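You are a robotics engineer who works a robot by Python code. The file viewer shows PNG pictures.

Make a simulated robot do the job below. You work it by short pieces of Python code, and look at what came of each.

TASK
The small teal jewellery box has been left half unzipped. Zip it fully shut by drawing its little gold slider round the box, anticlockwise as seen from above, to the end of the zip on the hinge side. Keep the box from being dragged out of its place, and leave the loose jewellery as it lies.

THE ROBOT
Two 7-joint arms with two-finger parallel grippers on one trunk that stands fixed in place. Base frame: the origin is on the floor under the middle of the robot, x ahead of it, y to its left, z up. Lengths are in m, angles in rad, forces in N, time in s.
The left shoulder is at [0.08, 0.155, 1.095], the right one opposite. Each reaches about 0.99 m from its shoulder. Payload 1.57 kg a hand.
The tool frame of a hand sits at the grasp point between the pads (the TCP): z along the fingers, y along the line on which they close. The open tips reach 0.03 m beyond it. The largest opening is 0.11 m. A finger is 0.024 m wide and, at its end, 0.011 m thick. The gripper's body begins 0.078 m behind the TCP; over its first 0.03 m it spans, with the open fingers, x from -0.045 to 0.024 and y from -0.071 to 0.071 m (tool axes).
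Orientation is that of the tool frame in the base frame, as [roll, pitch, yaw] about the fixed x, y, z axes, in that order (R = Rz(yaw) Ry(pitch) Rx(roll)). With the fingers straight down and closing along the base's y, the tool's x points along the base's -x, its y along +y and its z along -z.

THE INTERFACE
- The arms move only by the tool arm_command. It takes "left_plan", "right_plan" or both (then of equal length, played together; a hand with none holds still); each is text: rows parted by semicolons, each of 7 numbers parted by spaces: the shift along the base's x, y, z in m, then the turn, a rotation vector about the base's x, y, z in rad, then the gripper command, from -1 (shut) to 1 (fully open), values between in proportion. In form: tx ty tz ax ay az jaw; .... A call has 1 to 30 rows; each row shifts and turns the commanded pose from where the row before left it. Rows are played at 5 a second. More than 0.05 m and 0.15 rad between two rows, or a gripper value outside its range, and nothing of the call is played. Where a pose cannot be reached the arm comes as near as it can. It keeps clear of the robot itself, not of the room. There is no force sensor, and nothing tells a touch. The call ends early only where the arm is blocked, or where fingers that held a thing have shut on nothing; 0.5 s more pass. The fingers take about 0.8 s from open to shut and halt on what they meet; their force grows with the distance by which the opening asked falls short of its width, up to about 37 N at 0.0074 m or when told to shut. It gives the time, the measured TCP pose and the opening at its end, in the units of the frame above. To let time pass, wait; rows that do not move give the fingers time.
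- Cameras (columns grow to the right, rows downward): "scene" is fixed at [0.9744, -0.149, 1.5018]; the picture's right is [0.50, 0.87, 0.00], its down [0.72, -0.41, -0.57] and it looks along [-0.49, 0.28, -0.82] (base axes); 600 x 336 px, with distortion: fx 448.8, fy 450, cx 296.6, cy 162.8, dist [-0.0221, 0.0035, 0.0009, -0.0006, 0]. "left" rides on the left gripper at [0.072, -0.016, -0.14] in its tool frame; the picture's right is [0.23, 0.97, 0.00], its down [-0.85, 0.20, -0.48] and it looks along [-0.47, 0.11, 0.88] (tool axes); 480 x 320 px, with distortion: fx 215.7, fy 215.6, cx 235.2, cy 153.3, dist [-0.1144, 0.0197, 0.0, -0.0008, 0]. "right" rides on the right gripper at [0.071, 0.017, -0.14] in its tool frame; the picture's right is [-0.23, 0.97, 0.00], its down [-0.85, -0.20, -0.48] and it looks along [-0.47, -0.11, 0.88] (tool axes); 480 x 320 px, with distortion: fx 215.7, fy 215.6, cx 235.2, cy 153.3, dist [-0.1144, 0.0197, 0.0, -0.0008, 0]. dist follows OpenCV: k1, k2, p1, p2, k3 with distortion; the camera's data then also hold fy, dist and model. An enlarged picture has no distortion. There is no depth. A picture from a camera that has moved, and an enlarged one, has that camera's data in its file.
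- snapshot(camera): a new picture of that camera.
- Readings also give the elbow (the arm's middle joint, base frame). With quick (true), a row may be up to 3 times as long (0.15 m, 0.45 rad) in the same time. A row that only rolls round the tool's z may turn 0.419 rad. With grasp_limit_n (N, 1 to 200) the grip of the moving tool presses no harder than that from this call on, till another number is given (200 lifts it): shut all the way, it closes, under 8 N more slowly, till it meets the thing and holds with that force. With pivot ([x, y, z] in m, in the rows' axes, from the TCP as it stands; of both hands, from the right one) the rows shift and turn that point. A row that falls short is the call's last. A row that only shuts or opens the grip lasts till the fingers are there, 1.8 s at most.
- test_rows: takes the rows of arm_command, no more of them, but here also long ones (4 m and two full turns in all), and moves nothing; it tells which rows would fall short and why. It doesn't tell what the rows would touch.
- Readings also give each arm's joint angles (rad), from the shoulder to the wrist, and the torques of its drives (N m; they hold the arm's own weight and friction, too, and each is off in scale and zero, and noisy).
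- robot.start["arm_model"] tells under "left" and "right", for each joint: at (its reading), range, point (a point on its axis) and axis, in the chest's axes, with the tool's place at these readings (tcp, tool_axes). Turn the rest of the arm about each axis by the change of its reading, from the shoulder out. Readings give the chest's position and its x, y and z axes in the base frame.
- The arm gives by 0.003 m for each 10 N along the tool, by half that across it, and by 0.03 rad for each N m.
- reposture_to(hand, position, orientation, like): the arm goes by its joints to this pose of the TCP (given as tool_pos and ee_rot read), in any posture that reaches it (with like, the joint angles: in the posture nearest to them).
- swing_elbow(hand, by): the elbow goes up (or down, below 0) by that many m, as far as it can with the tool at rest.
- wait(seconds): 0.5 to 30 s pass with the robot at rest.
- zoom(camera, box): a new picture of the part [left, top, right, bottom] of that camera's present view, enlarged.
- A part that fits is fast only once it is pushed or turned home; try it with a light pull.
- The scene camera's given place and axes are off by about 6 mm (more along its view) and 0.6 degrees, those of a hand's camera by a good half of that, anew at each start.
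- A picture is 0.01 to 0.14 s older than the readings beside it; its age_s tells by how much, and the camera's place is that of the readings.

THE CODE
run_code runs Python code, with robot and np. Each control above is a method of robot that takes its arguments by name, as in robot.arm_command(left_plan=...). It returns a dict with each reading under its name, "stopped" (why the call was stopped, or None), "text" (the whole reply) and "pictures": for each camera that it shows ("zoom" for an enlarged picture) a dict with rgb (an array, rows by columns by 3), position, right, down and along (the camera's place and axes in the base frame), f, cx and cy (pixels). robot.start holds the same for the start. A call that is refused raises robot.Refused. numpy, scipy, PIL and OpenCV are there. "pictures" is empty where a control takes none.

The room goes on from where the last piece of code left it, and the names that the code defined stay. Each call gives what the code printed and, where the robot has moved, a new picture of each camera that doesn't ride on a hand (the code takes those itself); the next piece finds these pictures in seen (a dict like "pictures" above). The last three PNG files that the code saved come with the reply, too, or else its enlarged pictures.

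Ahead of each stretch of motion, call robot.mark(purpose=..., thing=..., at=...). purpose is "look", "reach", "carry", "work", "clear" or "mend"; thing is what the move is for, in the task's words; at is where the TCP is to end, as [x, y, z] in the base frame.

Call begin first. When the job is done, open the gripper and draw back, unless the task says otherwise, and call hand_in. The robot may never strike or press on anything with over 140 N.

Request:
begin()

```text
The code runs in /workdir/runs/start0.
clock: 0.0
left_tool_pos: [0.5523, 0.3687, 0.961]
left_ee_rot: [-3.141, 0.0, 3.141]
left_gripper_width: 0.1101
left_joint angles: [0.353, 0.471, -0.052, 1.78, -0.166, 0.833, -0.29]
left_joint torques: [-3.97, -18.62, 0.68, -6.34, 0.38, -0.03, 0.14]
left_elbow: [0.2782, 0.2831, 1.4088]
right_tool_pos: [0.6176, -0.1594, 0.9585]
right_ee_rot: [3.14, -0.001, -3.141]
right_gripper_width: 0.1101
right_joint angles: [-0.075, 0.579, -0.072, 1.714, -0.161, 0.857, 0.12]
right_joint torques: [-3.39, -24.88, 2.37, -6.48, -0.45, -0.12, 0.46]
right_elbow: [0.325, -0.1893, 1.4011]
chest position: [0.084, 0.0012, 1.0946]
chest axes: [[1.0, -0.0002, -0.0035], [0.0002, 1.0, -0.0005], [0.0035, 0.0005, 1.0]]
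at 0 s; pictures: scene
```

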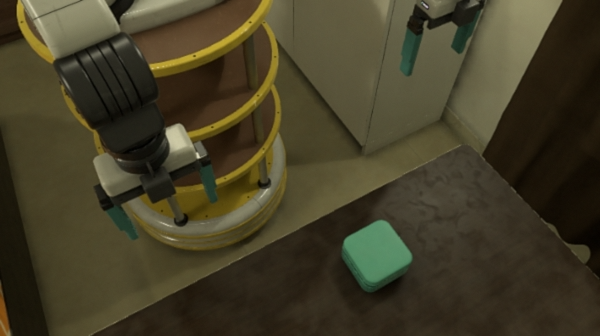

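```python
from PIL import Image
print(robot.start.keys())
print(robot.start['arm_model'])
z=robot.zoom(camera='scene',box=[327,205,427,305])
print(z['text'])
Image.fromarray(z['pictures']['zoom']['rgb']).save('z.png')
for c in ['left','right']:
    r=robot.snapshot(camera=c)
    p=r['pictures'][c]
    print({k:v for k,v in p.items() if k!='rgb'})
    Image.fromarray(p['rgb']).resize((960,640),Image.LANCZOS).save(c+'.png')
```

```text
dict_keys(['stopped', 'text', 'clock', 'left_tool_pos', 'left_ee_rot', 'left_gripper_width', 'left_joint angles', 'left_joint torques', 'left_elbow', 'right_tool_pos', 'right_ee_rot', 'right_gripper_width', 'right_joint angles', 'right_joint torques', 'right_elbow', 'chest position', 'chest axes', 'pictures', 'arm_model'])
{'left': {'at': [0.35238, 0.47054, -0.05184, 1.78093, -0.1665, 0.83305, -0.28972], 'range': [[-2.25147, 2.25147], [-1.46608, 2.05949], [-2.56563, 2.56563], [0.03491, 2.56563], [-2.86234, 2.86234], [-2.00713, 2.00713], [-3.00197, 3.00197]], 'point': [[-0.0033, 0.1306, -0.1476], [-0.0038, 0.1545, 0.0005], [0.0459, 0.1893, 0.1013], [0.1935, 0.2813, 0.3171], [0.2954, 0.3183, 0.271], [0.464, 0.3683, 0.1129], [0.4644, 0.3683, 0.0429]], 'axis': [[-0.0034, 0.1588, 0.9873], [-0.3446, 0.9267, -0.1503], [-0.4226, -0.296, -0.8566], [-0.3876, 0.9134, -0.1244], [-0.713, -0.2115, 0.6685], [-0.2855, 0.9584, -0.0012], [-0.0058, -0.0004, 1.0]], 'slides': [False, False, False, False, False, False, False], 'tcp': [0.4654, 0.3684, -0.1301], 'tool_axes': [[-1.0, 0.0001, -0.0058], [0.0001, 1.0, 0.0004], [0.0058, 0.0004, -1.0]]}, 'right': {'at': [-0.07453, 0.5791, -0.07156, 1.71391, -0.16022, 0.85608, 0.12008], 'range': [[-2.25147, 2.25147], [-1.46608, 2.05949], [-2.56563, 2.56563], [0.03491, 2.56563], [-2.86234, 2.86234], [-2.00713, 2.00713], [-3.00197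, 3.00197]], 'point': [[-0.0033, -0.1316, -0.1478], [-0.0038, -0.1555, 0.0003], [0.0601, -0.1665, 0.0985], [0.2415, -0.1892, 0.3069], [0.3507, -0.1822, 0.2634], [0.5289, -0.1608, 0.1094], [0.5293, -0.1607, 0.0394]], 'axis': [[0.0034, 0.1598, -0.9871], [-0.075, 0.9844, 0.1591], [0.5429, -0.0935, 0.8346], [-0.015, 0.9925, 0.1209], [0.7537, 0.0907, -0.6509], [-0.1196, 0.9928, -0.0002], [0.0058, 0.0005, -1.0]], 'slides': [False, False, False, False, False, False, False], 'tcp': [0.5303, -0.1607, -0.1336], 'tool_axes': [[-1.0, 0.0001, -0.0058], [0.0001, 1.0, 0.0005], [0.0058, 0.0005, -1.0]]}}
3.31 times; it has an f, cx and cy of its own
{'position': array([0.4805, 0.354 , 1.1013]), 'right': array([-0.2271,  0.9739, -0.0011]), 'down': array([0.8547, 0.1998, 0.479 ]), 'along': array([ 0.4667,  0.1078, -0.8778]), 'f': 215.7, 'cx': 235.2, 'cy': 153.3, 'fy': 215.6, 'dist': array([-0.1144,  0.0197,  0.    , -0.0008,  0.    ]), 'model': 'radial', 'age_s': 0.086}
{'position': array([ 0.5442, -0.1435,  1.0974]), 'right': array([2.282e-01, 9.736e-01, 4.000e-04]), 'down': array([ 0.8553, -0.2006,  0.4778]), 'along': array([ 0.4653, -0.1087, -0.8784]), 'f': 215.7, 'cx': 235.2, 'cy': 153.3, 'fy': 215.6, 'dist': array([-0.1144,  0.0197,  0.    , -0.0008,  0.    ]), 'model': 'radial', 'age_s': 0.074}
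at 0 s; pictures: z.png, left.png, right.png
```

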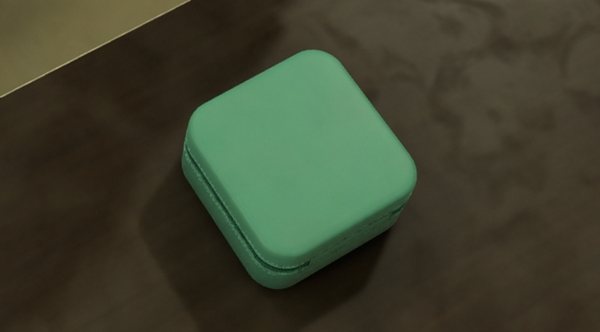

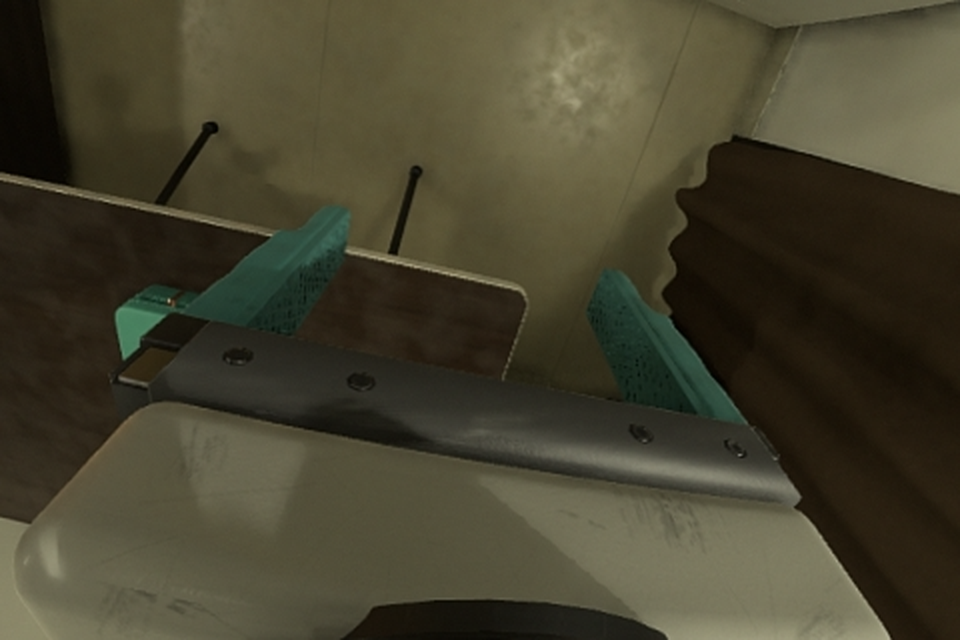

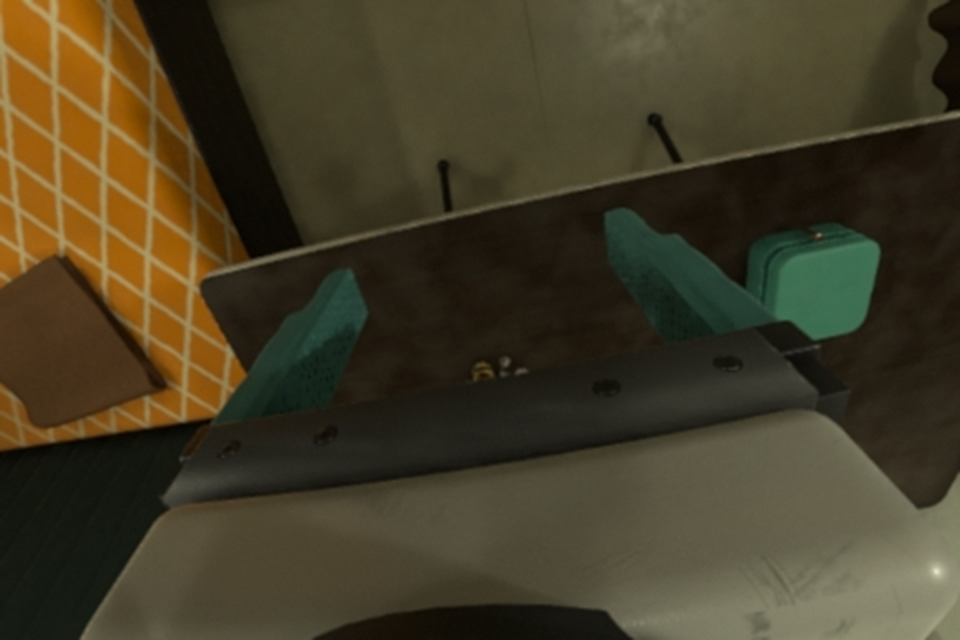

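```python
pics={}
def zm(cam,box,name,scale=1):
    z=robot.zoom(camera=cam,box=box)
    p=z['pictures']['zoom']
    pics[name]=p
    im=Image.fromarray(p['rgb'])
    if scale!=1: im=im.resize((int(im.width*scale),int(im.height*scale)),Image.LANCZOS)
    im.save(name+'.png')
    print(name,z['text'],p['rgb'].shape,{k:v for k,v in p.items() if k!='rgb'})
    return p
zm('right',[365,102,455,172],'zr',2)
zm('left',[45,130,125,183],'zl',2)
zm('scene',[332,215,422,297],'zs',2)
```

```text
zr 4.00 times; it has an f, cx and cy of its own (320, 480, 3) {'position': array([ 0.5442, -0.1435,  1.0974]), 'right': array([2.282e-01, 9.736e-01, 4.000e-04]), 'down': array([ 0.8553, -0.2006,  0.4778]), 'along': array([ 0.4653, -0.1087, -0.8784]), 'f': 862.8, 'cx': -534.9, 'cy': 234.9, 'age_s': 0.074}
zl 5.03 times; it has an f, cx and cy of its own (320, 480, 3) {'position': array([0.4805, 0.354 , 1.1013]), 'right': array([-0.2271,  0.9739, -0.0011]), 'down': array([0.8547, 0.1998, 0.479 ]), 'along': array([ 0.4667,  0.1078, -0.8778]), 'f': 1085.1, 'cx': 1050.6, 'cy': 142.1, 'age_s': 0.086}
zs 4.04 times; it has an f, cx and cy of its own (332, 600, 3) {'position': array([ 0.9744, -0.149 ,  1.5018]), 'right': array([0.4968, 0.8679, 0.    ]), 'down': array([ 0.7154, -0.4096, -0.5661]), 'along': array([-0.4913,  0.2813, -0.8243]), 'f': 1814.4, 'cx': -26.2, 'cy': -210.7, 'age_s': 0.106}
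at 0 s; pictures: zr.png, zl.png, zs.png
```

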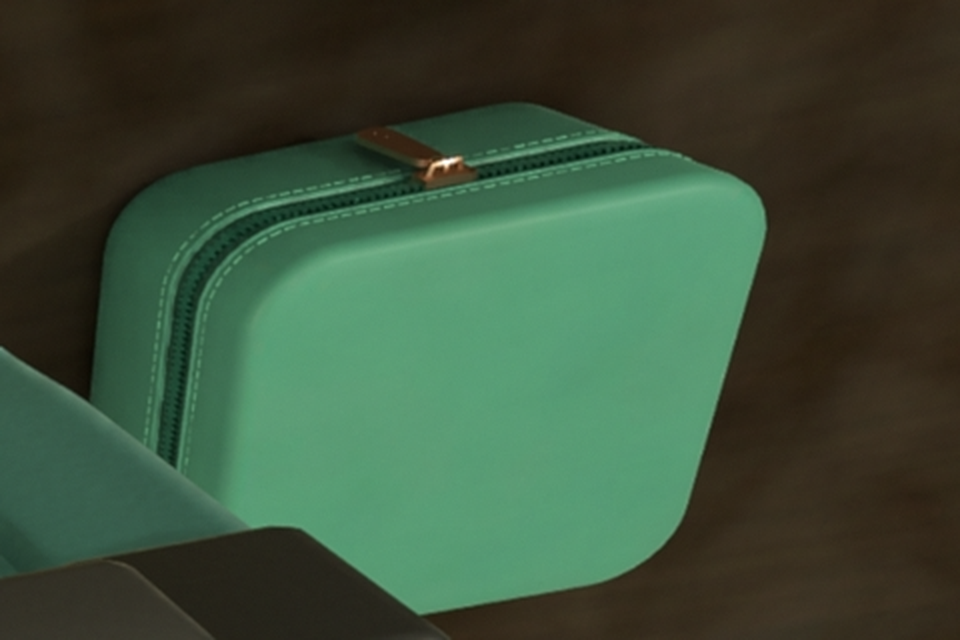

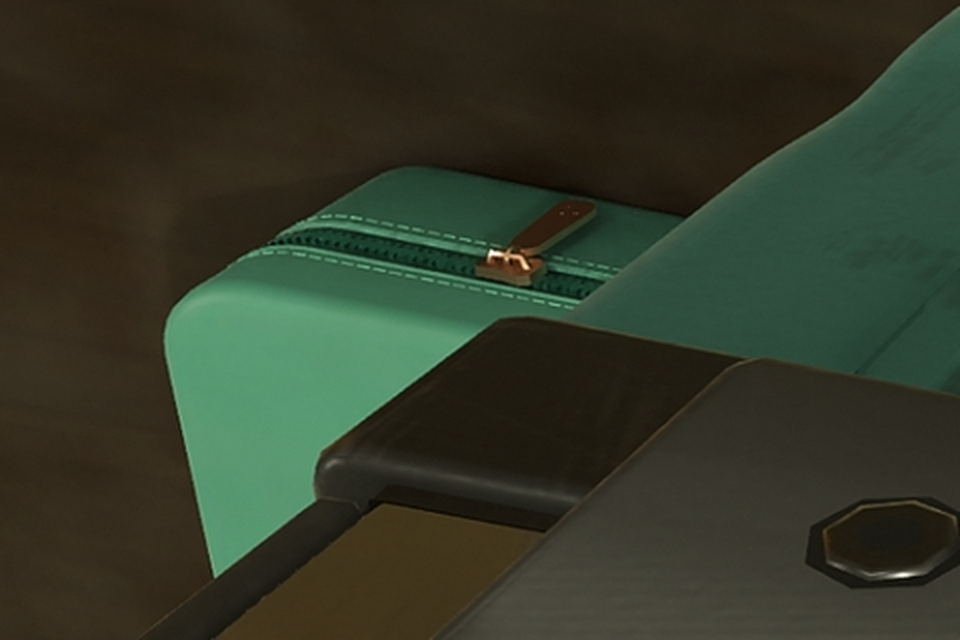

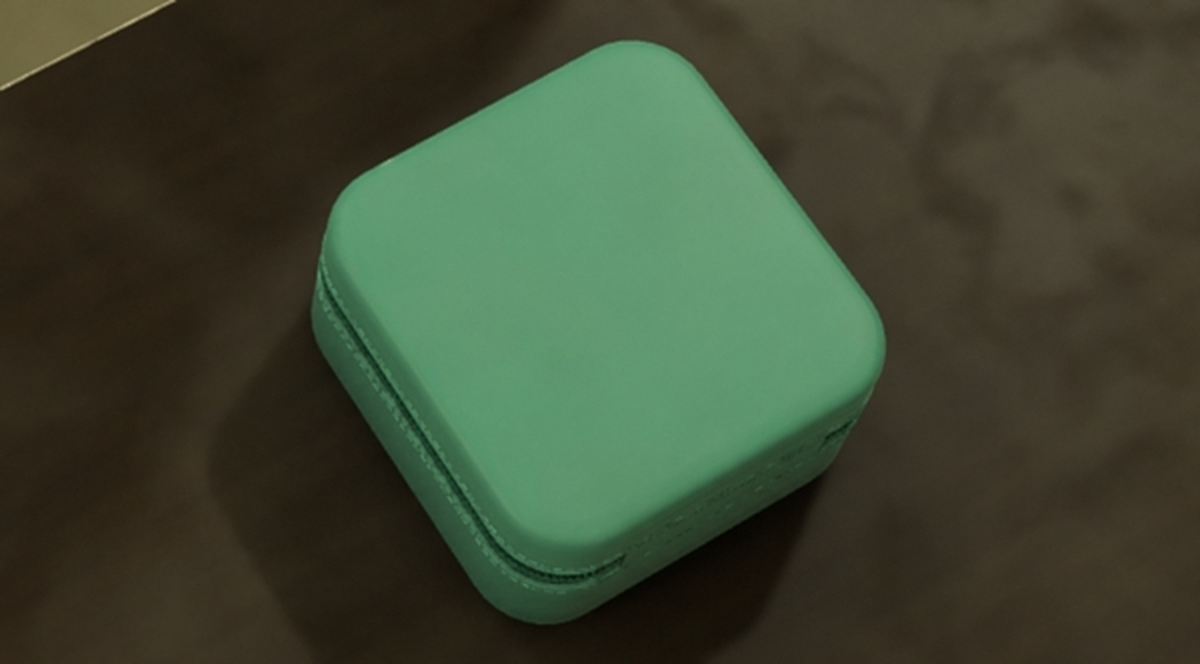

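```python
def ray(p,u,v):
    if 'dist' in p:
        import cv2
        K=np.array([[p['f'],0,p['cx']],[0,p.get('fy',p['f']),p['cy']],[0,0,1.]])
        x,y=cv2.undistortPoints(np.array([[[u,v]]],float),K,np.array(p['dist'],float))[0,0]
    else:
        x=(u-p['cx'])/p['f'];y=(v-p['cy'])/p['f']
    d=np.array(p['right'])*x+np.array(p['down'])*y+np.array(p['along'])
    return np.array(p['position']),d/np.linalg.norm(d)
def tri(*rays):
    A=np.zeros((3,3));b=np.zeros(3)
    for o,d in rays:
        M=np.eye(3)-np.outer(d,d);A+=M;b+=M@o
    X=np.linalg.solve(A,b)
    return X,[float(np.linalg.norm(np.cross(X-o,d))) for o,d in rays]
def proj(p,X):
    X=np.atleast_2d(X)-np.array(p['position'])
    z=X@np.array(p['along']);x=X@np.array(p['right'])/z;y=X@np.array(p['down'])/z
    if 'dist' in p:
        k1,k2,p1,p2,k3=p['dist'];r2=x*x+y*y;s=1+k1*r2+k2*r2*r2+k3*r2**3
        x,y=x*s+2*p1*x*y+p2*(r2+2*x*x),y*s+p1*(r2+2*y*y)+2*p2*x*y
    return np.stack([p['cx']+p['f']*x,p['cy']+p.get('fy',p['f'])*y],1)
def atz(r,z):
    o,d=r;return o+d*(z-o[2])/d[2]
np.set_printoptions(precision=4,suppress=True)
print('bridge',tri(ray(pics['zr'],446/2,162/2),ray(pics['zl'],508/2,257/2)))
print('tab end',tri(ray(pics['zr'],371/2,130/2),ray(pics['zl'],579/2,203/2)))
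zm('right',[385,100,435,140],'zr2',2)
zm('left',[65,132,110,165],'zl2',2)
zm('scene',[350,250,415,295],'zs2',2)
```

```text
bridge (array([0.7178, 0.1233, 0.7678]), [0.0017535798030981608, 0.001753579803098151])
tab end (array([0.7175, 0.1232, 0.7476]), [0.001872167653660107, 0.0018721676536600418])
zr2 7.01 times; it has an f, cx and cy of its own (320, 480, 3) {'position': array([ 0.5442, -0.1435,  1.0974]), 'right': array([0.2282, 0.9736, 0.0004]), 'down': array([ 0.8553, -0.2006,  0.4778]), 'along': array([ 0.4653, -0.1087, -0.8784]), 'f': 1512.3, 'cx': -1103.7, 'cy': 418.8, 'age_s': 0.074}
zl2 9.00 times; it has an f, cx and cy of its own (320, 480, 3) {'position': array([0.4805, 0.354 , 1.1013]), 'right': array([-0.2271,  0.9739, -0.0011]), 'down': array([0.8547, 0.1998, 0.479 ]), 'along': array([ 0.4667,  0.1078, -0.8778]), 'f': 1940.7, 'cx': 1649.5, 'cy': 206.6, 'age_s': 0.086}
zs2 7.34 times; it has an f, cx and cy of its own (332, 600, 3) {'position': array([ 0.9744, -0.149 ,  1.5018]), 'right': array([0.4968, 0.8679, 0.    ]), 'down': array([ 0.7154, -0.4096, -0.5661]), 'along': array([-0.4913,  0.2813, -0.8243]), 'f': 3295.1, 'cx': -332.5, 'cy': -639.0, 'age_s': 0.106}
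at 0 s; pictures: zr2.png, zl2.png, zs2.png
```

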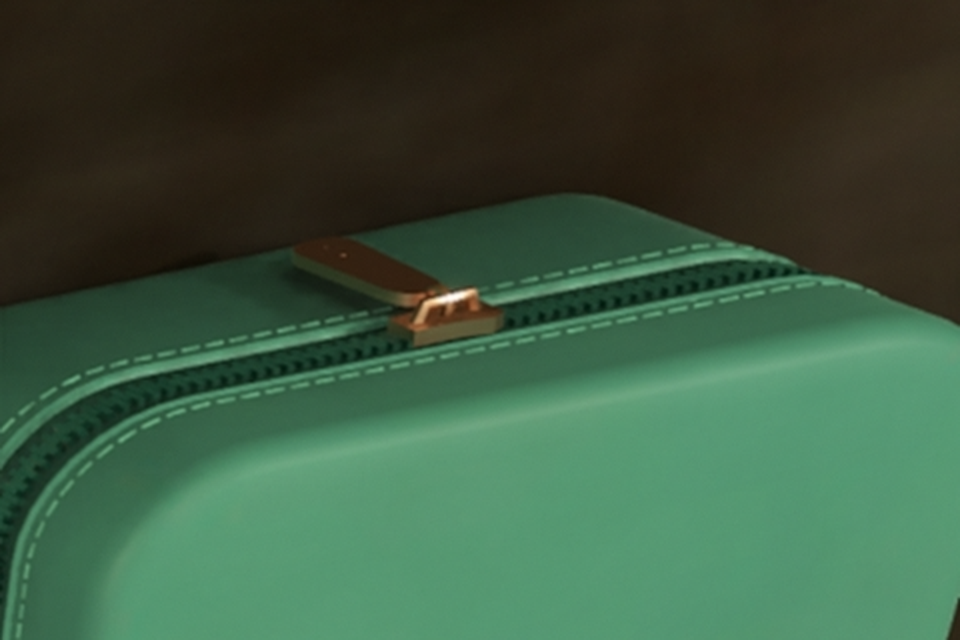

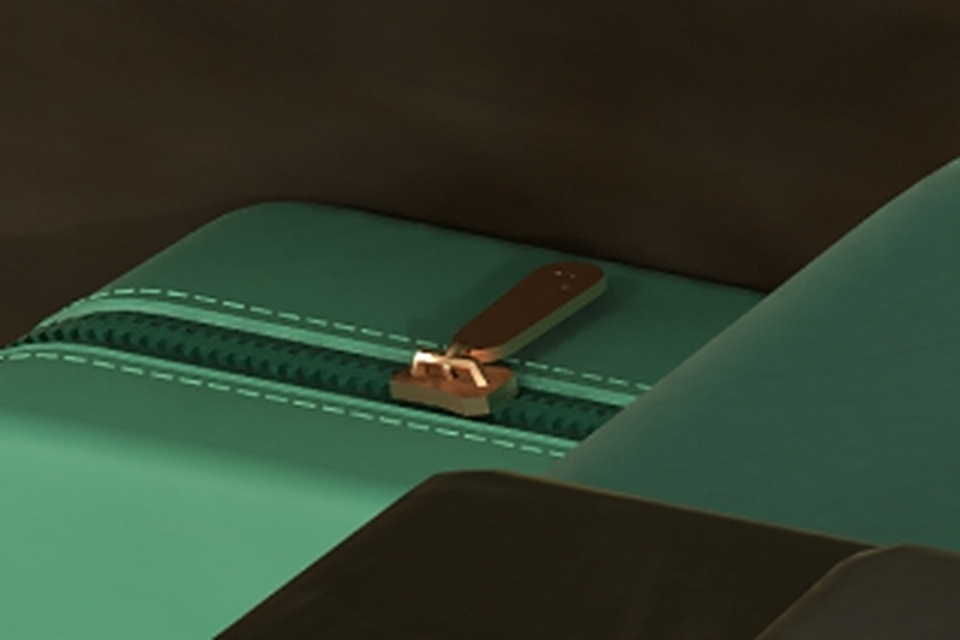

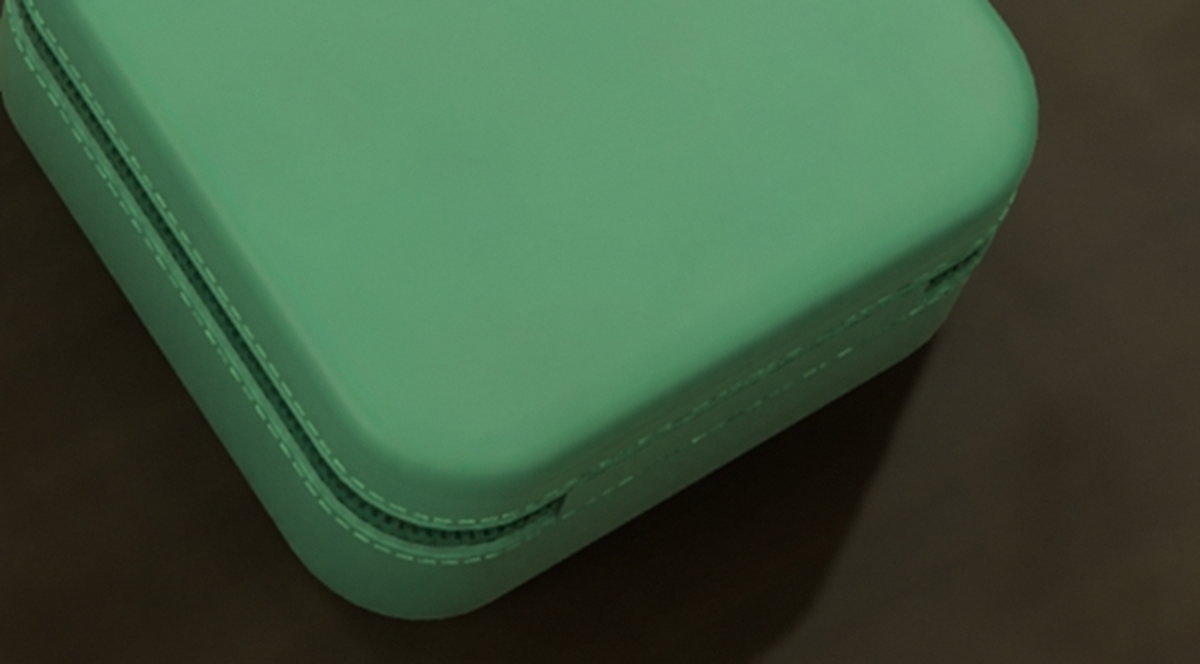

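```python
zm('scene',[85,140,235,250],'f1',2)
zm('scene',[385,0,495,85],'f2',2)
zm('right',[140,90,400,200],'f3',2)
```

```text
f1 3.01 times; it has an f, cx and cy of its own (332, 600, 3) {'position': array([ 0.9744, -0.149 ,  1.5018]), 'right': array([0.4968, 0.8679, 0.    ]), 'down': array([ 0.7154, -0.4096, -0.5661]), 'along': array([-0.4913,  0.2813, -0.8243]), 'f': 1352.1, 'cx': 712.7, 'cy': 68.9, 'age_s': 0.106}
f2 3.86 times; it has an f, cx and cy of its own (332, 600, 3) {'position': array([ 0.9744, -0.149 ,  1.5018]), 'right': array([0.4968, 0.8679, 0.    ]), 'down': array([ 0.7154, -0.4096, -0.5661]), 'along': array([-0.4913,  0.2813, -0.8243]), 'f': 1732.0, 'cx': -257.3, 'cy': 632.0, 'age_s': 0.106}
f3 1.73 times; it has an f, cx and cy of its own (320, 480, 3) {'position': array([ 0.5442, -0.1435,  1.0974]), 'right': array([0.2282, 0.9736, 0.0004]), 'down': array([ 0.8553, -0.2006,  0.4778]), 'along': array([ 0.4653, -0.1087, -0.8784]), 'f': 373.1, 'cx': 169.8, 'cy': 175.7, 'age_s': 0.074}
at 0 s; pictures: f1.png, f2.png, f3.png
```

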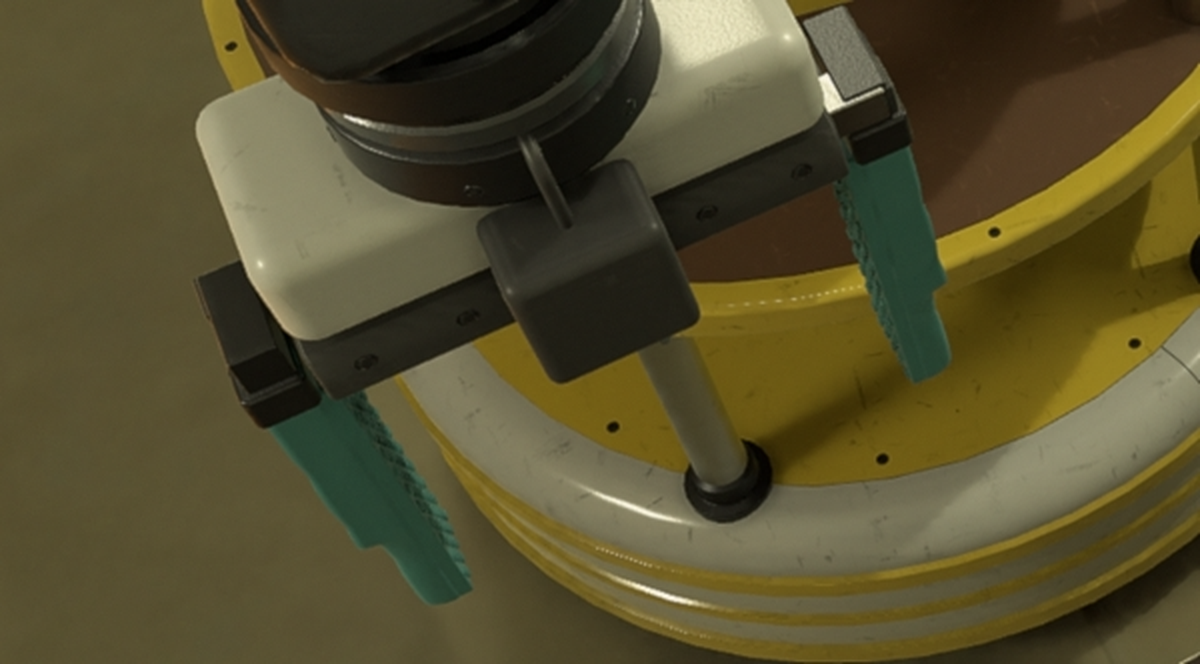

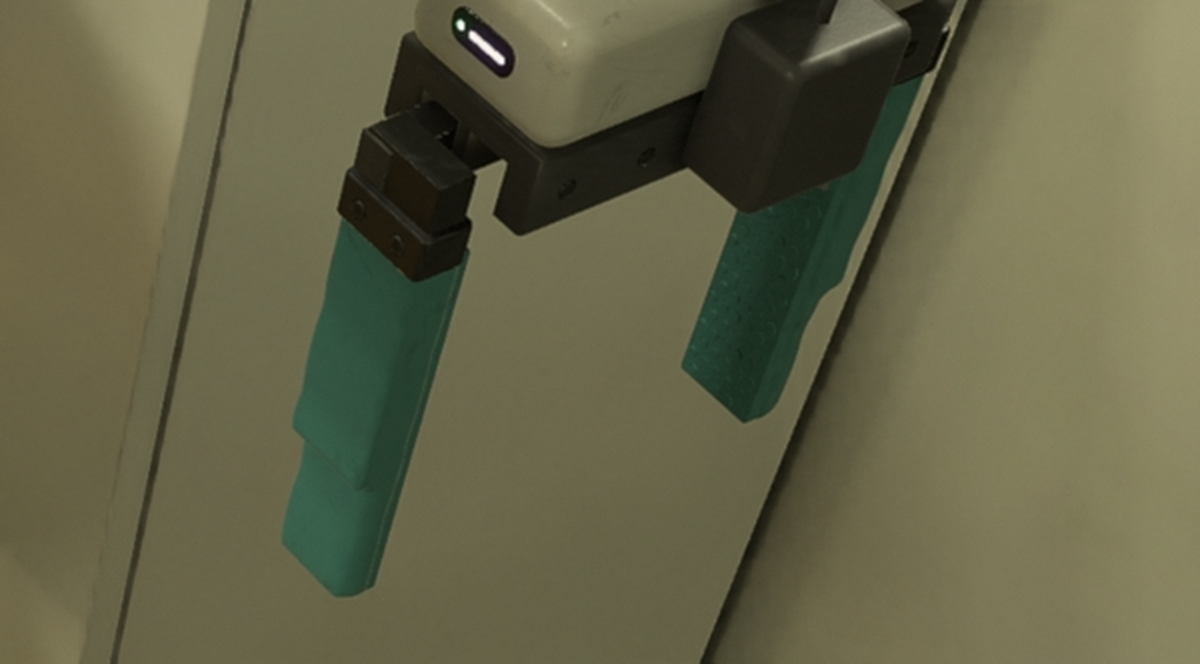

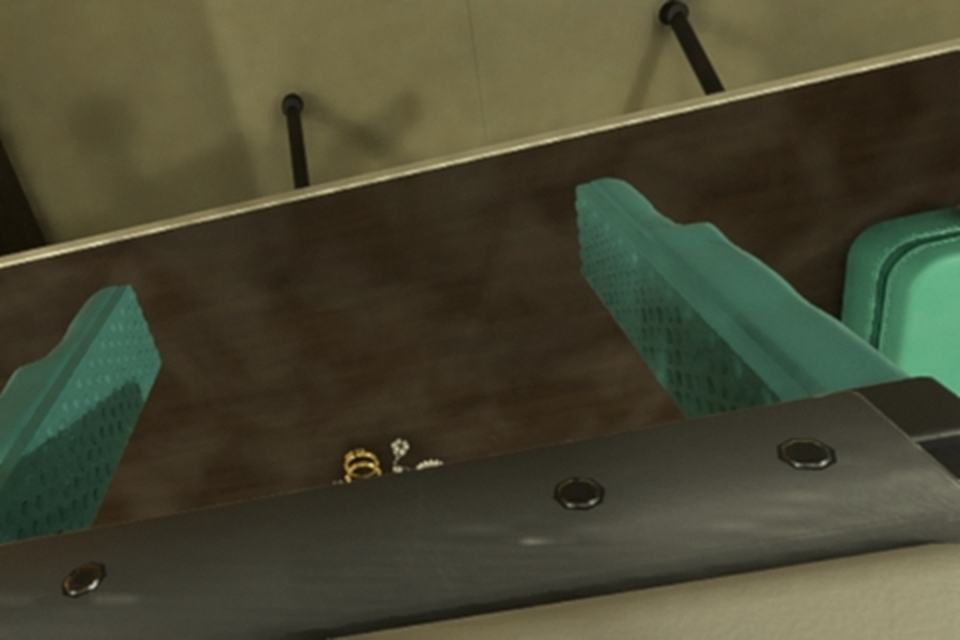

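```python
import cv2
from scipy.spatial.transform import Rotation as Rot
from scipy.optimize import least_squares
from scipy.spatial import ConvexHull
S=robot.start
def pose(r,h):
    return np.array(r[h+'_tool_pos']),Rot.from_euler('xyz',r[h+'_ee_rot']).as_matrix()
for h,names in [('right',['f1','f3']),('left',['f2'])]:
    P,R=pose(S,h)
    for n in names:
        print(h,n)
        for sx in (1,-1):
            for sy in (1,-1):
                print(sx,sy,proj(pics[n],P+R@[0.012*sx,0.055*sy,0.03])*2)
def green(rgb):
    a=rgb.astype(float)
    return (a[...,1]-a[...,0])
def contour(p,th=10,up=4):
    g=cv2.resize(cv2.GaussianBlur(green(p['rgb']),(0,0),0.6),None,fx=up,fy=up,interpolation=cv2.INTER_CUBIC)
    mx=cv2.dilate(g,np.ones((5*up,5*up)));mn=cv2.erode(g,np.ones((5*up,5*up)))
    m=((g>(mx+mn)/2)&(mx>th)|(mn>6)).astype(np.uint8)
    cs,_=cv2.findContours(m,cv2.RETR_EXTERNAL,cv2.CHAIN_APPROX_NONE)
    c=max(cs,key=len)[:,0,:].astype(float)
    return (c+0.5)/up-0.5
def rrect(a,b,r,n=12):
    pts=[]
    for k,(sx,sy) in enumerate([(1,1),(-1,1),(-1,-1),(1,-1)]):
        t=np.linspace(0,np.pi/2,n)+k*np.pi/2
        pts.append(np.stack([sx*(a-r)+r*np.cos(t),sy*(b-r)+r*np.sin(t)],1))
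    return np.concatenate(pts)
def boxpts(q):
    cx,cy,yaw,a,b,r,z0,z1,f,f0=q
    out=[]
    for t in np.linspace(0,np.pi/2,6):
        d=f*(1-np.cos(t));xy=rrect(a-d,b-d,r-d);out.append(np.c_[xy,np.full(len(xy),z1-f+f*np.sin(t))])
        d=f0*(1-np.cos(t));xy=rrect(a-d,b-d,r-d);out.append(np.c_[xy,np.full(len(xy),z0+f0-f0*np.sin(t))])
    X=np.concatenate(out)
    return X@Rot.from_euler('z',yaw).as_matrix().T+[cx,cy,0]
def sdist(uv,pts):
    H=ConvexHull(uv).equations
    return (pts@H[:,:2].T+H[:,2]).max(1)
C={}
c=contour(pics['zs']);C['zs']=c[::12]
c=contour(pics['zr']);u,v=c.T*2;C['zr']=c[((v<390)&(u>88))|((u>440))][::12]
c=contour(pics['zl']);u,v=c.T*2;C['zl']=c[((u<670)&(v<230))|((u<300)&(v<440))|((u<215)&(v<560))][::12]
def pert(p,e):
    q=dict(p);Rm=Rot.from_rotvec(e[3:]).as_matrix()
    q['position']=np.array(p['position'])+e[:3]
    for k in ['right','down','along']: q[k]=Rm@np.array(p[k])
    return q
fing_scene=[('right','f1',(-1,1),(915,382)),('right','f1',(-1,-1),(472,590)),('left','f2',(-1,1),(745,422)),('left','f2',(1,1),(682,367)),('left','f2',(-1,-1),(375,586))]
print({k:len(v) for k,v in C.items()})
def res(x):
    q=x[:10];e={'zs':x[10:16],'zr':x[16:22],'zl':x[22:28]}
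    out=[]
    for k in C:
        out.append(sdist(proj(pert(pics[k],e[k]),boxpts(q)),C[k])/1.5)
    out.append(e['zs']/np.array([.004]*3+[.007]*3))
    out.append(e['zr']/np.array([.002]*3+[.004]*3))
    out.append(e['zl']/np.array([.002]*3+[.004]*3))
    Xb=x[28:31]
    out.append((proj(pert(pics['zr'],e['zr']),Xb)[0]-[223,81])/1)
    out.append((proj(pert(pics['zl'],e['zl']),Xb)[0]-[254,128.5])/1)
    out.append([(q[8]-0.005)/0.003,(q[9]-0.004)/0.002])
    return np.concatenate(out)
x0=np.r_[0.77,0.12,0,0.048,0.048,0.02,0.735,0.785,0.005,0.004,np.zeros(18),0.718,0.123,0.768]
sol=least_squares(res,x0,loss='soft_l1',x_scale=0.01)
print(sol.x[:10],sol.x[10:28].reshape(3,6),sol.x[28:],np.std(res(sol.x)))
def overlay(p,Xs,name,scale=2,hull=True,extra=None):
    im=cv2.resize(p['rgb'],None,fx=scale,fy=scale,interpolation=cv2.INTER_CUBIC).copy()
    for X in Xs:
        uv=(proj(p,X)+0.5)*scale-0.5
        if hull and len(uv)>3: uv=uv[ConvexHull(uv).vertices]
        cv2.polylines(im,[np.round(uv*16).astype(np.int32)],True,(255,0,0),1,cv2.LINE_AA,4)
    if extra is not None:
        for u,v in extra: cv2.circle(im,(int(u*scale),int(v*scale)),1,(255,255,0),-1)
    Image.fromarray(im).save(name+'.png')
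for i,k in enumerate(['zs','zr','zl']):
    overlay(pert(pics[k],sol.x[10+6*i:16+6*i]),[boxpts(sol.x[:10])],'o'+k,extra=C[k])
```

```text
right f1
1 1 [[838.8846 309.5639]]
1 -1 [[404.2835 510.2598]]
-1 1 [[877.6536 383.6237]]
-1 -1 [[436.7689 591.7673]]
right f3
1 1 [[564.6231 195.5418]]
1 -1 [[117.2195 294.8209]]
-1 1 [[573.221  288.3339]]
-1 -1 [[150.8347 376.1921]]
left f2
1 1 [[639.0895 353.9913]]
1 -1 [[276.535  510.7699]]
-1 1 [[704.9488 412.5222]]
-1 -1 [[339.6054 573.8657]]
{'zs': 253, 'zr': 272, 'zl': 143}
[ 0.7684  0.1216 -0.007   0.0472  0.0477  0.0174  0.7342  0.7849  0.0042
  0.0054] [[ 0.0007 -0.0006  0.0025 -0.0071  0.0053  0.001 ]
 [-0.0008  0.0007  0.0002 -0.0094  0.0027  0.    ]
 [ 0.0006 -0.0005 -0.0008 -0.0012 -0.0007  0.0008]] [0.7181 0.1216 0.7653] 3.815527840821545
at 0 s; pictures: ozs.png, ozr.png, ozl.png
```

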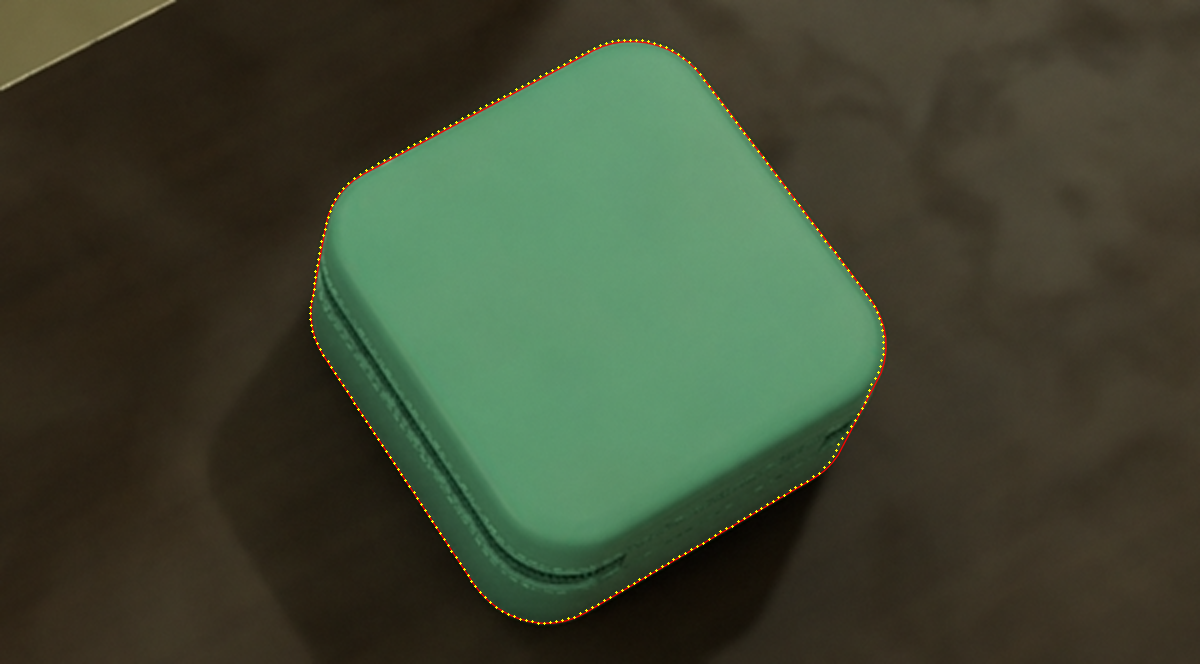

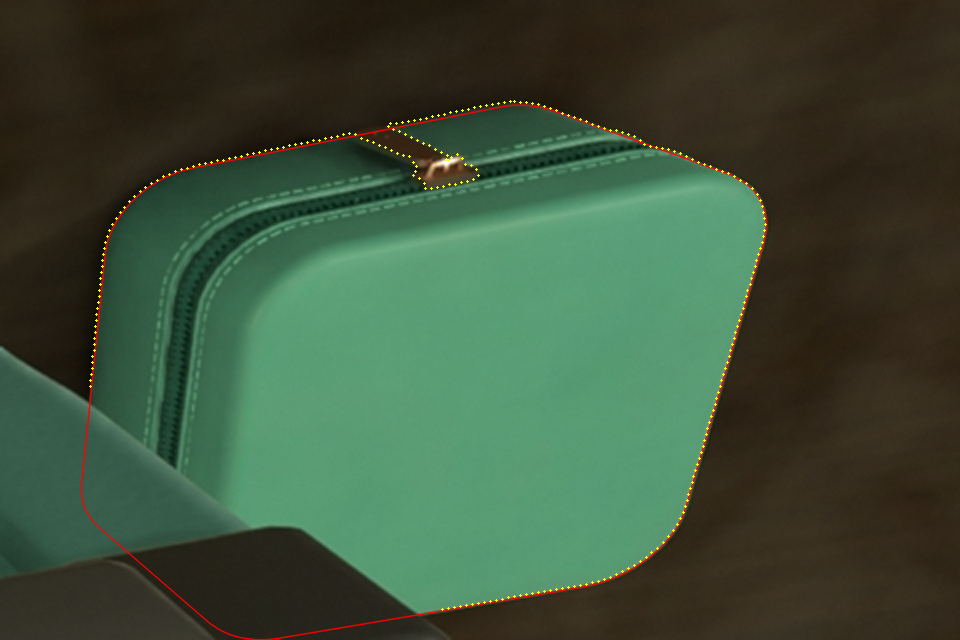

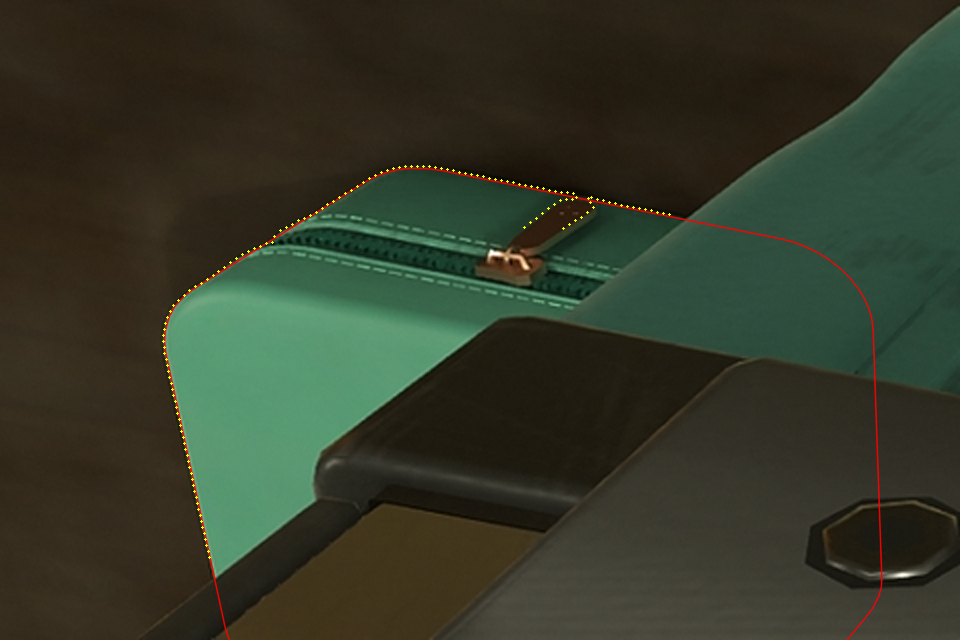

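```python
def zq(cam,box,name):
    z=robot.zoom(camera=cam,box=box);p=z['pictures']['zoom'];pics[name]=p;return p
def fingerbox(P,R,w,s):
    return np.array([P+R@[0.012*sx,s*w/2,z] for sx,z in [(1,0.03),(-1,0.03),(-1,-0.02),(1,-0.02)]])
def draw(p,Xs,scale=2,closed=True,col=(255,0,0),gain=1.0):
    im=cv2.resize(np.clip(p['rgb']*float(gain),0,255).astype(np.uint8),None,fx=scale,fy=scale,interpolation=cv2.INTER_CUBIC).copy()
    for X in Xs:
        uv=(proj(p,X)+0.5)*scale-0.5
        cv2.polylines(im,[np.round(uv*16).astype(np.int32)],closed,col,1,cv2.LINE_AA,4)
    return im
zq('right',[145,125,205,175],'rfa');zq('right',[285,95,345,145],'rfb')
zq('left',[135,95,195,145],'lfa');zq('left',[275,125,335,175],'lfb')
for h,a,b in [('right','rfa','rfb'),('left','lfa','lfb')]:
    P,R=pose(S,h)
    Image.fromarray(np.hstack([draw(pics[a],[fingerbox(P,R,0.11,-1)],gain=1.6),draw(pics[b],[fingerbox(P,R,0.11,1)],gain=1.6)])).save(h+'_f.png')
```

```text
at 0 s; pictures: right_f.png, left_f.png
```

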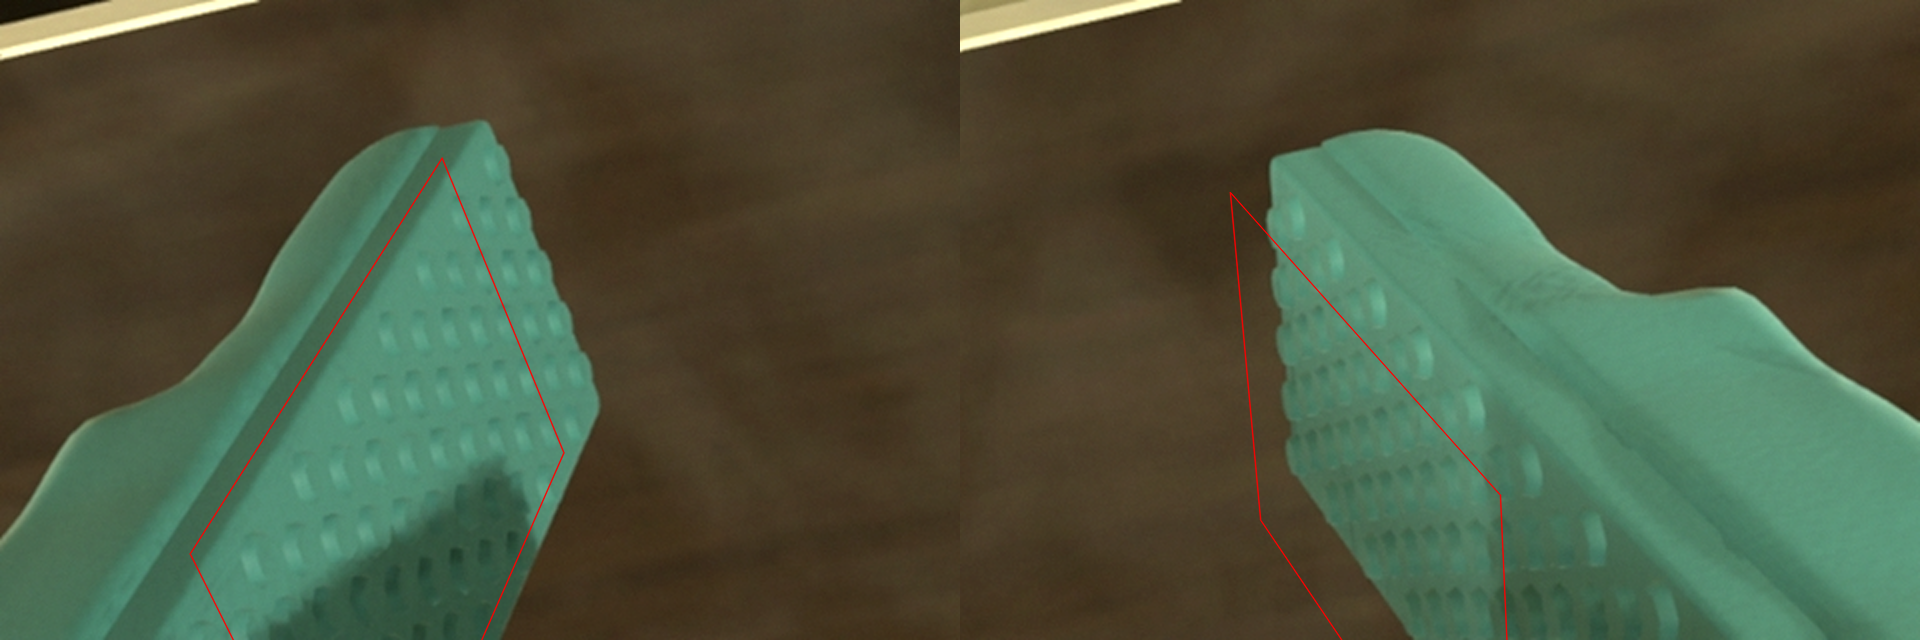

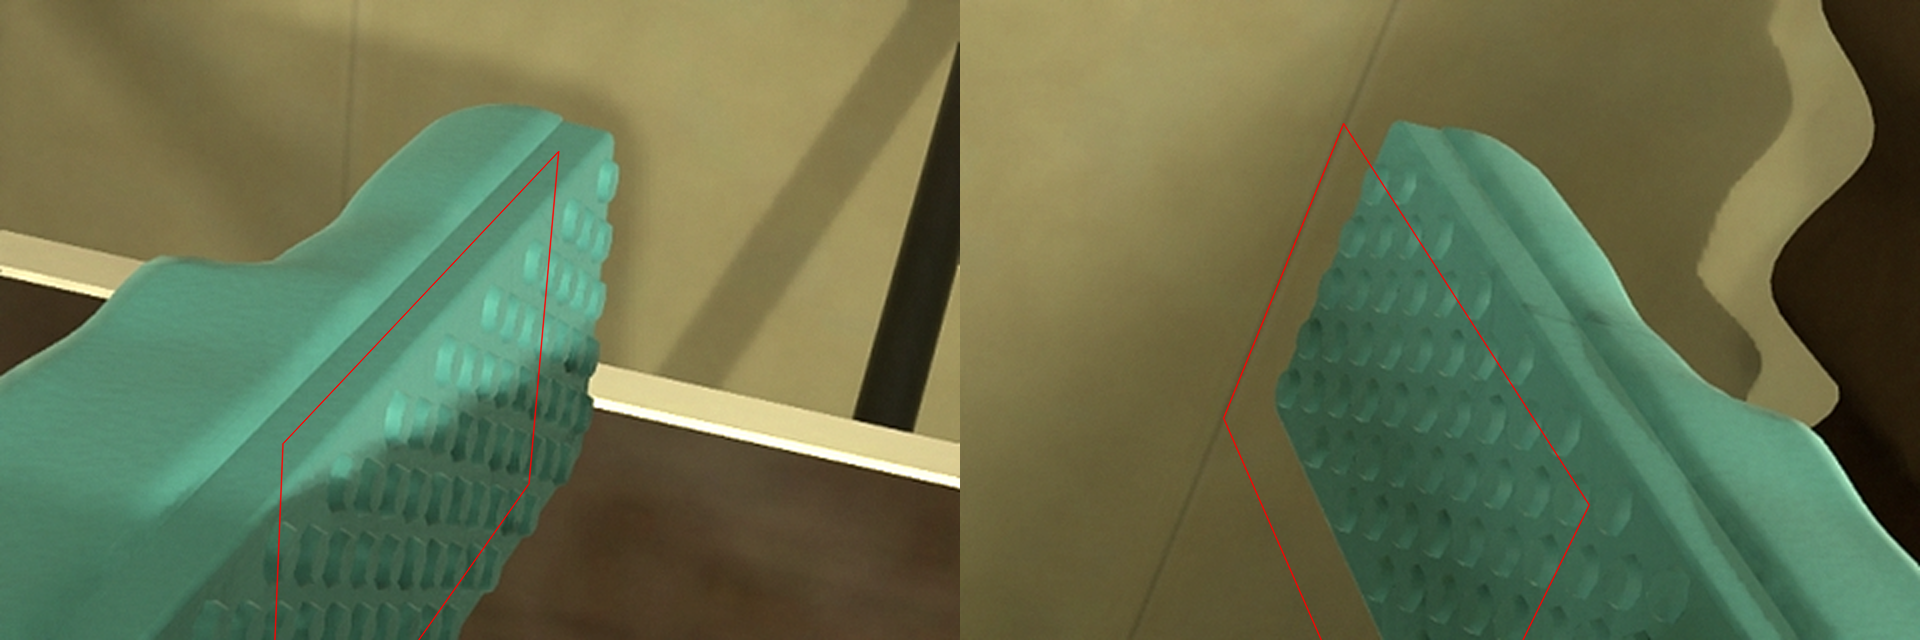

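```python
r=robot.snapshot(camera='right');print(r.keys(),r['text'])
pics['r0']=r['pictures']['right']
r=robot.snapshot(camera='left');pics['l0']=r['pictures']['left']
for h,n in [('right','r0'),('left','l0')]:
    P,R=pose(S,h);p=pics[n]
    print(S[h+'_tool_pos'],S[h+'_ee_rot'],list(p['position']))
    print(R.T@(p['position']-P),R.T@p['right'],R.T@p['down'],R.T@p['along'])
print(robot.test_rows(right_plan='0 0 0 0 0 0 1'))
print([m for m in dir(robot) if not m.startswith('_')])
```

```text
dict_keys(['stopped', 'text', 'taken', 'pictures']) taken
[0.6176, -0.1594, 0.9585] [3.14, -0.001, -3.141] [np.float64(0.5442), np.float64(-0.1435), np.float64(1.0974)]
[ 0.0735  0.0162 -0.1388] [-0.2288  0.9735  0.0009] [-0.8547 -0.2003 -0.479 ] [-0.4661 -0.1104  0.8778]
[0.5523, 0.3687, 0.961] [-3.141, 0.0, 3.141] [np.float64(0.4805), np.float64(0.354), np.float64(1.1013)]
[ 0.0718 -0.0148 -0.1403] [0.2277 0.9738 0.0005] [-0.8546  0.2    -0.4791] [-0.4666  0.1086  0.8777]
{'stopped': None, 'text': 'every row is in reach', 'every row is in reach': '', 'pictures': {}}
['Refused', 'start']
at 0 s; pictures: scene
```

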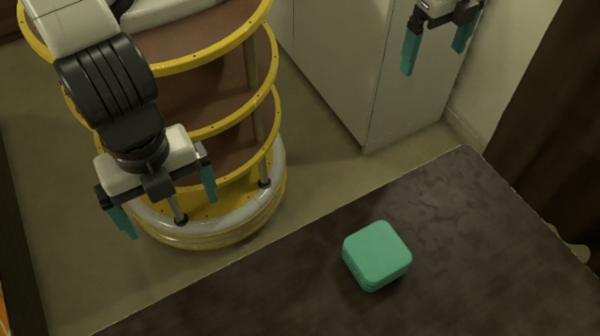

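```python
def Rc(p): return np.stack([p['right'],p['down'],p['along']],1)
def cpert(p,e):
    q=dict(p);M=Rc(p);M2=M@Rot.from_rotvec(e[3:]).as_matrix()
    q['position']=np.array(p['position'])+M@e[:3]
    q['right'],q['down'],q['along']=M2.T
    return q
def px(u,v,s=2): return np.array([(u+0.5)/s-0.5,(v+0.5)/s-0.5])
u,v=C['zr'].T*2;C['zr']=C['zr'][~((u>340)&(u<490)&(v<200)&(v>118))]
u,v=C['zl'].T*2;C['zl']=C['zl'][~((u>510)&(u<610))]
fobs=[('right','rfa',1,-1,487,121),('right','rfa',-1,-1,600,407),('right','rfb',1,1,311,159),('right','rfb',-1,1,334,473),
('left','lfa',1,-1,613,133),('left','lfb',1,1,436,120),('left','lfb',-1,1,318,408),
('right','f1',-1,1,915,382),('right','f1',-1,-1,472,590),('left','f2',-1,1,745,422),('left','f2',1,1,682,367),('left','f2',-1,-1,375,586)]
camof={'zs':0,'f1':0,'f2':0,'zs2':0,'zr':1,'zr2':1,'rfa':1,'rfb':1,'f3':1,'r0':1,'zl':2,'zl2':2,'lfa':2,'lfb':2,'l0':2}
pobs={'bridge':[('zr2',450,297),('zl2',445,361)],'dot':[('zr2',343,255),('zl2',564,288)],
      'foot1':[('f3',292,103),('l0',210,128)],'foot2':[('f3',673,14),('l0',416,172)]}
pn=list(pobs)
def res(x):
    q=x[:10];E=x[10:28].reshape(3,6);dP={'right':x[28:31],'left':x[31:34]};hw=x[34];X=x[35:].reshape(-1,3)
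    cp=lambda k:cpert(pics[k],E[camof[k]])
    out=[];B=boxpts(q)
    for k in C: out.append(sdist(proj(cp(k),B),C[k])/2.5)
    out.append(E[0]/np.array([.005,.005,.008]+[.008]*3))
    for i in (1,2): out.append(E[i]/np.array([.0025]*3+[.005]*3))
    for h,k,sx,sy,u,v in fobs:
        P,R=pose(S,h);out.append((proj(cp(k),P+dP[h]+R@[hw*sx,0.0551*sy,0.03])[0]-px(u,v))/1.5)
    out.append(x[28:34]/0.001)
    for i,n in enumerate(pn):
        for k,u,v in pobs[n]: out.append((proj(cp(k),X[i])[0]-px(u,v))/1)
    out.append([(q[8]-0.005)/0.003,(q[9]-0.004)/0.002,(q[3]-q[4])/0.0005])
    return np.concatenate(out)
X0=[tri(*[ray(pics[k],*px(u,v)) for k,u,v in pobs[n]])[0] for n in pn]
x0=np.r_[sol.x[:10],np.zeros(24),0.012,np.ravel(X0)]
s2=least_squares(res,x0,loss='soft_l1',x_scale=0.01)
x=s2.x;Q=x[:10];E=x[10:28].reshape(3,6)
print(Q,'\n',E,'\n',x[28:35],'\n',x[35:].reshape(-1,3),np.std(res(x)))
cov=np.linalg.inv(s2.jac.T@s2.jac);print('sd',np.sqrt(np.diag(cov))[:10])
cp=lambda k:cpert(pics[k],E[camof[k]])
for n,a,b in [('slider top -y out',(414,330),(391,381)),('slider top +y out',(502,315),(487,400)),('slider top -y in',(415,346),(391,398)),('slider top +y in',(502,329),(487,416)),('tab end',(312,239),(583,263)),('tab top',(432,293),(462,346))]:
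    print(n,tri(ray(cp('zr2'),*px(*a)),ray(cp('zl2'),*px(*b))))
def atx(r,xx):
    o,d=r;return o+d*(xx-o[0])/d[0]
print('zip end',atx(ray(cp('zs2'),*px(566,503)),Q[0]+Q[3]),atx(ray(cp('zs2'),*px(927,285)),Q[0]+Q[3]))
print('jewels',atz(ray(cp('f3'),*px(362,465)),Q[6]),atz(ray(cp('f3'),*px(430,465)),Q[6]))
print('table edge',atz(ray(cp('f3'),*px(0,268)),Q[6]),atz(ray(cp('f3'),*px(950,52)),Q[6]))
```

```text
[0.7688 0.1195 0.0005 0.0468 0.0471 0.0173 0.7415 0.7924 0.0054 0.004 ] 
 [[-0.0024 -0.0015 -0.0017  0.0001 -0.0073 -0.0043]
 [-0.0016  0.0018 -0.0007 -0.0007 -0.0014 -0.002 ]
 [-0.0021  0.0013  0.0002  0.0002 -0.0082 -0.0094]] 
 [-0.0005  0.0009 -0.0006  0.0002 -0.0002  0.0002  0.0116] 
 [[ 0.7185  0.1191  0.7719]
 [ 0.7191  0.1198  0.7548]
 [ 0.7145 -0.254   0.0423]
 [ 0.7193  0.257   0.0345]] 0.20034581200267612
sd [0.0011 0.0013 0.0034 0.0003 0.0003 0.0005 0.0021 0.0021 0.0017 0.0018]
slider top -y out (array([0.721 , 0.1148, 0.7734]), [3.343341206015041e-05, 3.343341205998057e-05])
slider top +y out (array([0.721 , 0.1238, 0.7736]), [0.0001452200348048171, 0.00014522003480505052])
slider top -y in (array([0.7227, 0.1148, 0.7738]), [1.9343887496164078e-05, 1.934388749633885e-05])
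slider top +y in (array([0.7226, 0.1238, 0.7739]), [0.00011917292832557615, 0.0001191729283256669])
tab end (array([0.7185, 0.1192, 0.7507]), [4.98705410747546e-05, 4.9870541074702365e-05])
tab top (array([0.7186, 0.119 , 0.7693]), [0.0003190395932201595, 0.00031903959321993164])
zip end [0.8156 0.0955 0.7697] [0.8156 0.1458 0.7727]
jewels [ 0.8121 -0.1949  0.7415] [ 0.8212 -0.1555  0.7415]
table edge [ 0.6471 -0.3495  0.7415] [0.6476 0.1099 0.7415]
at 0 s; pictures: none, as the robot has not moved
```

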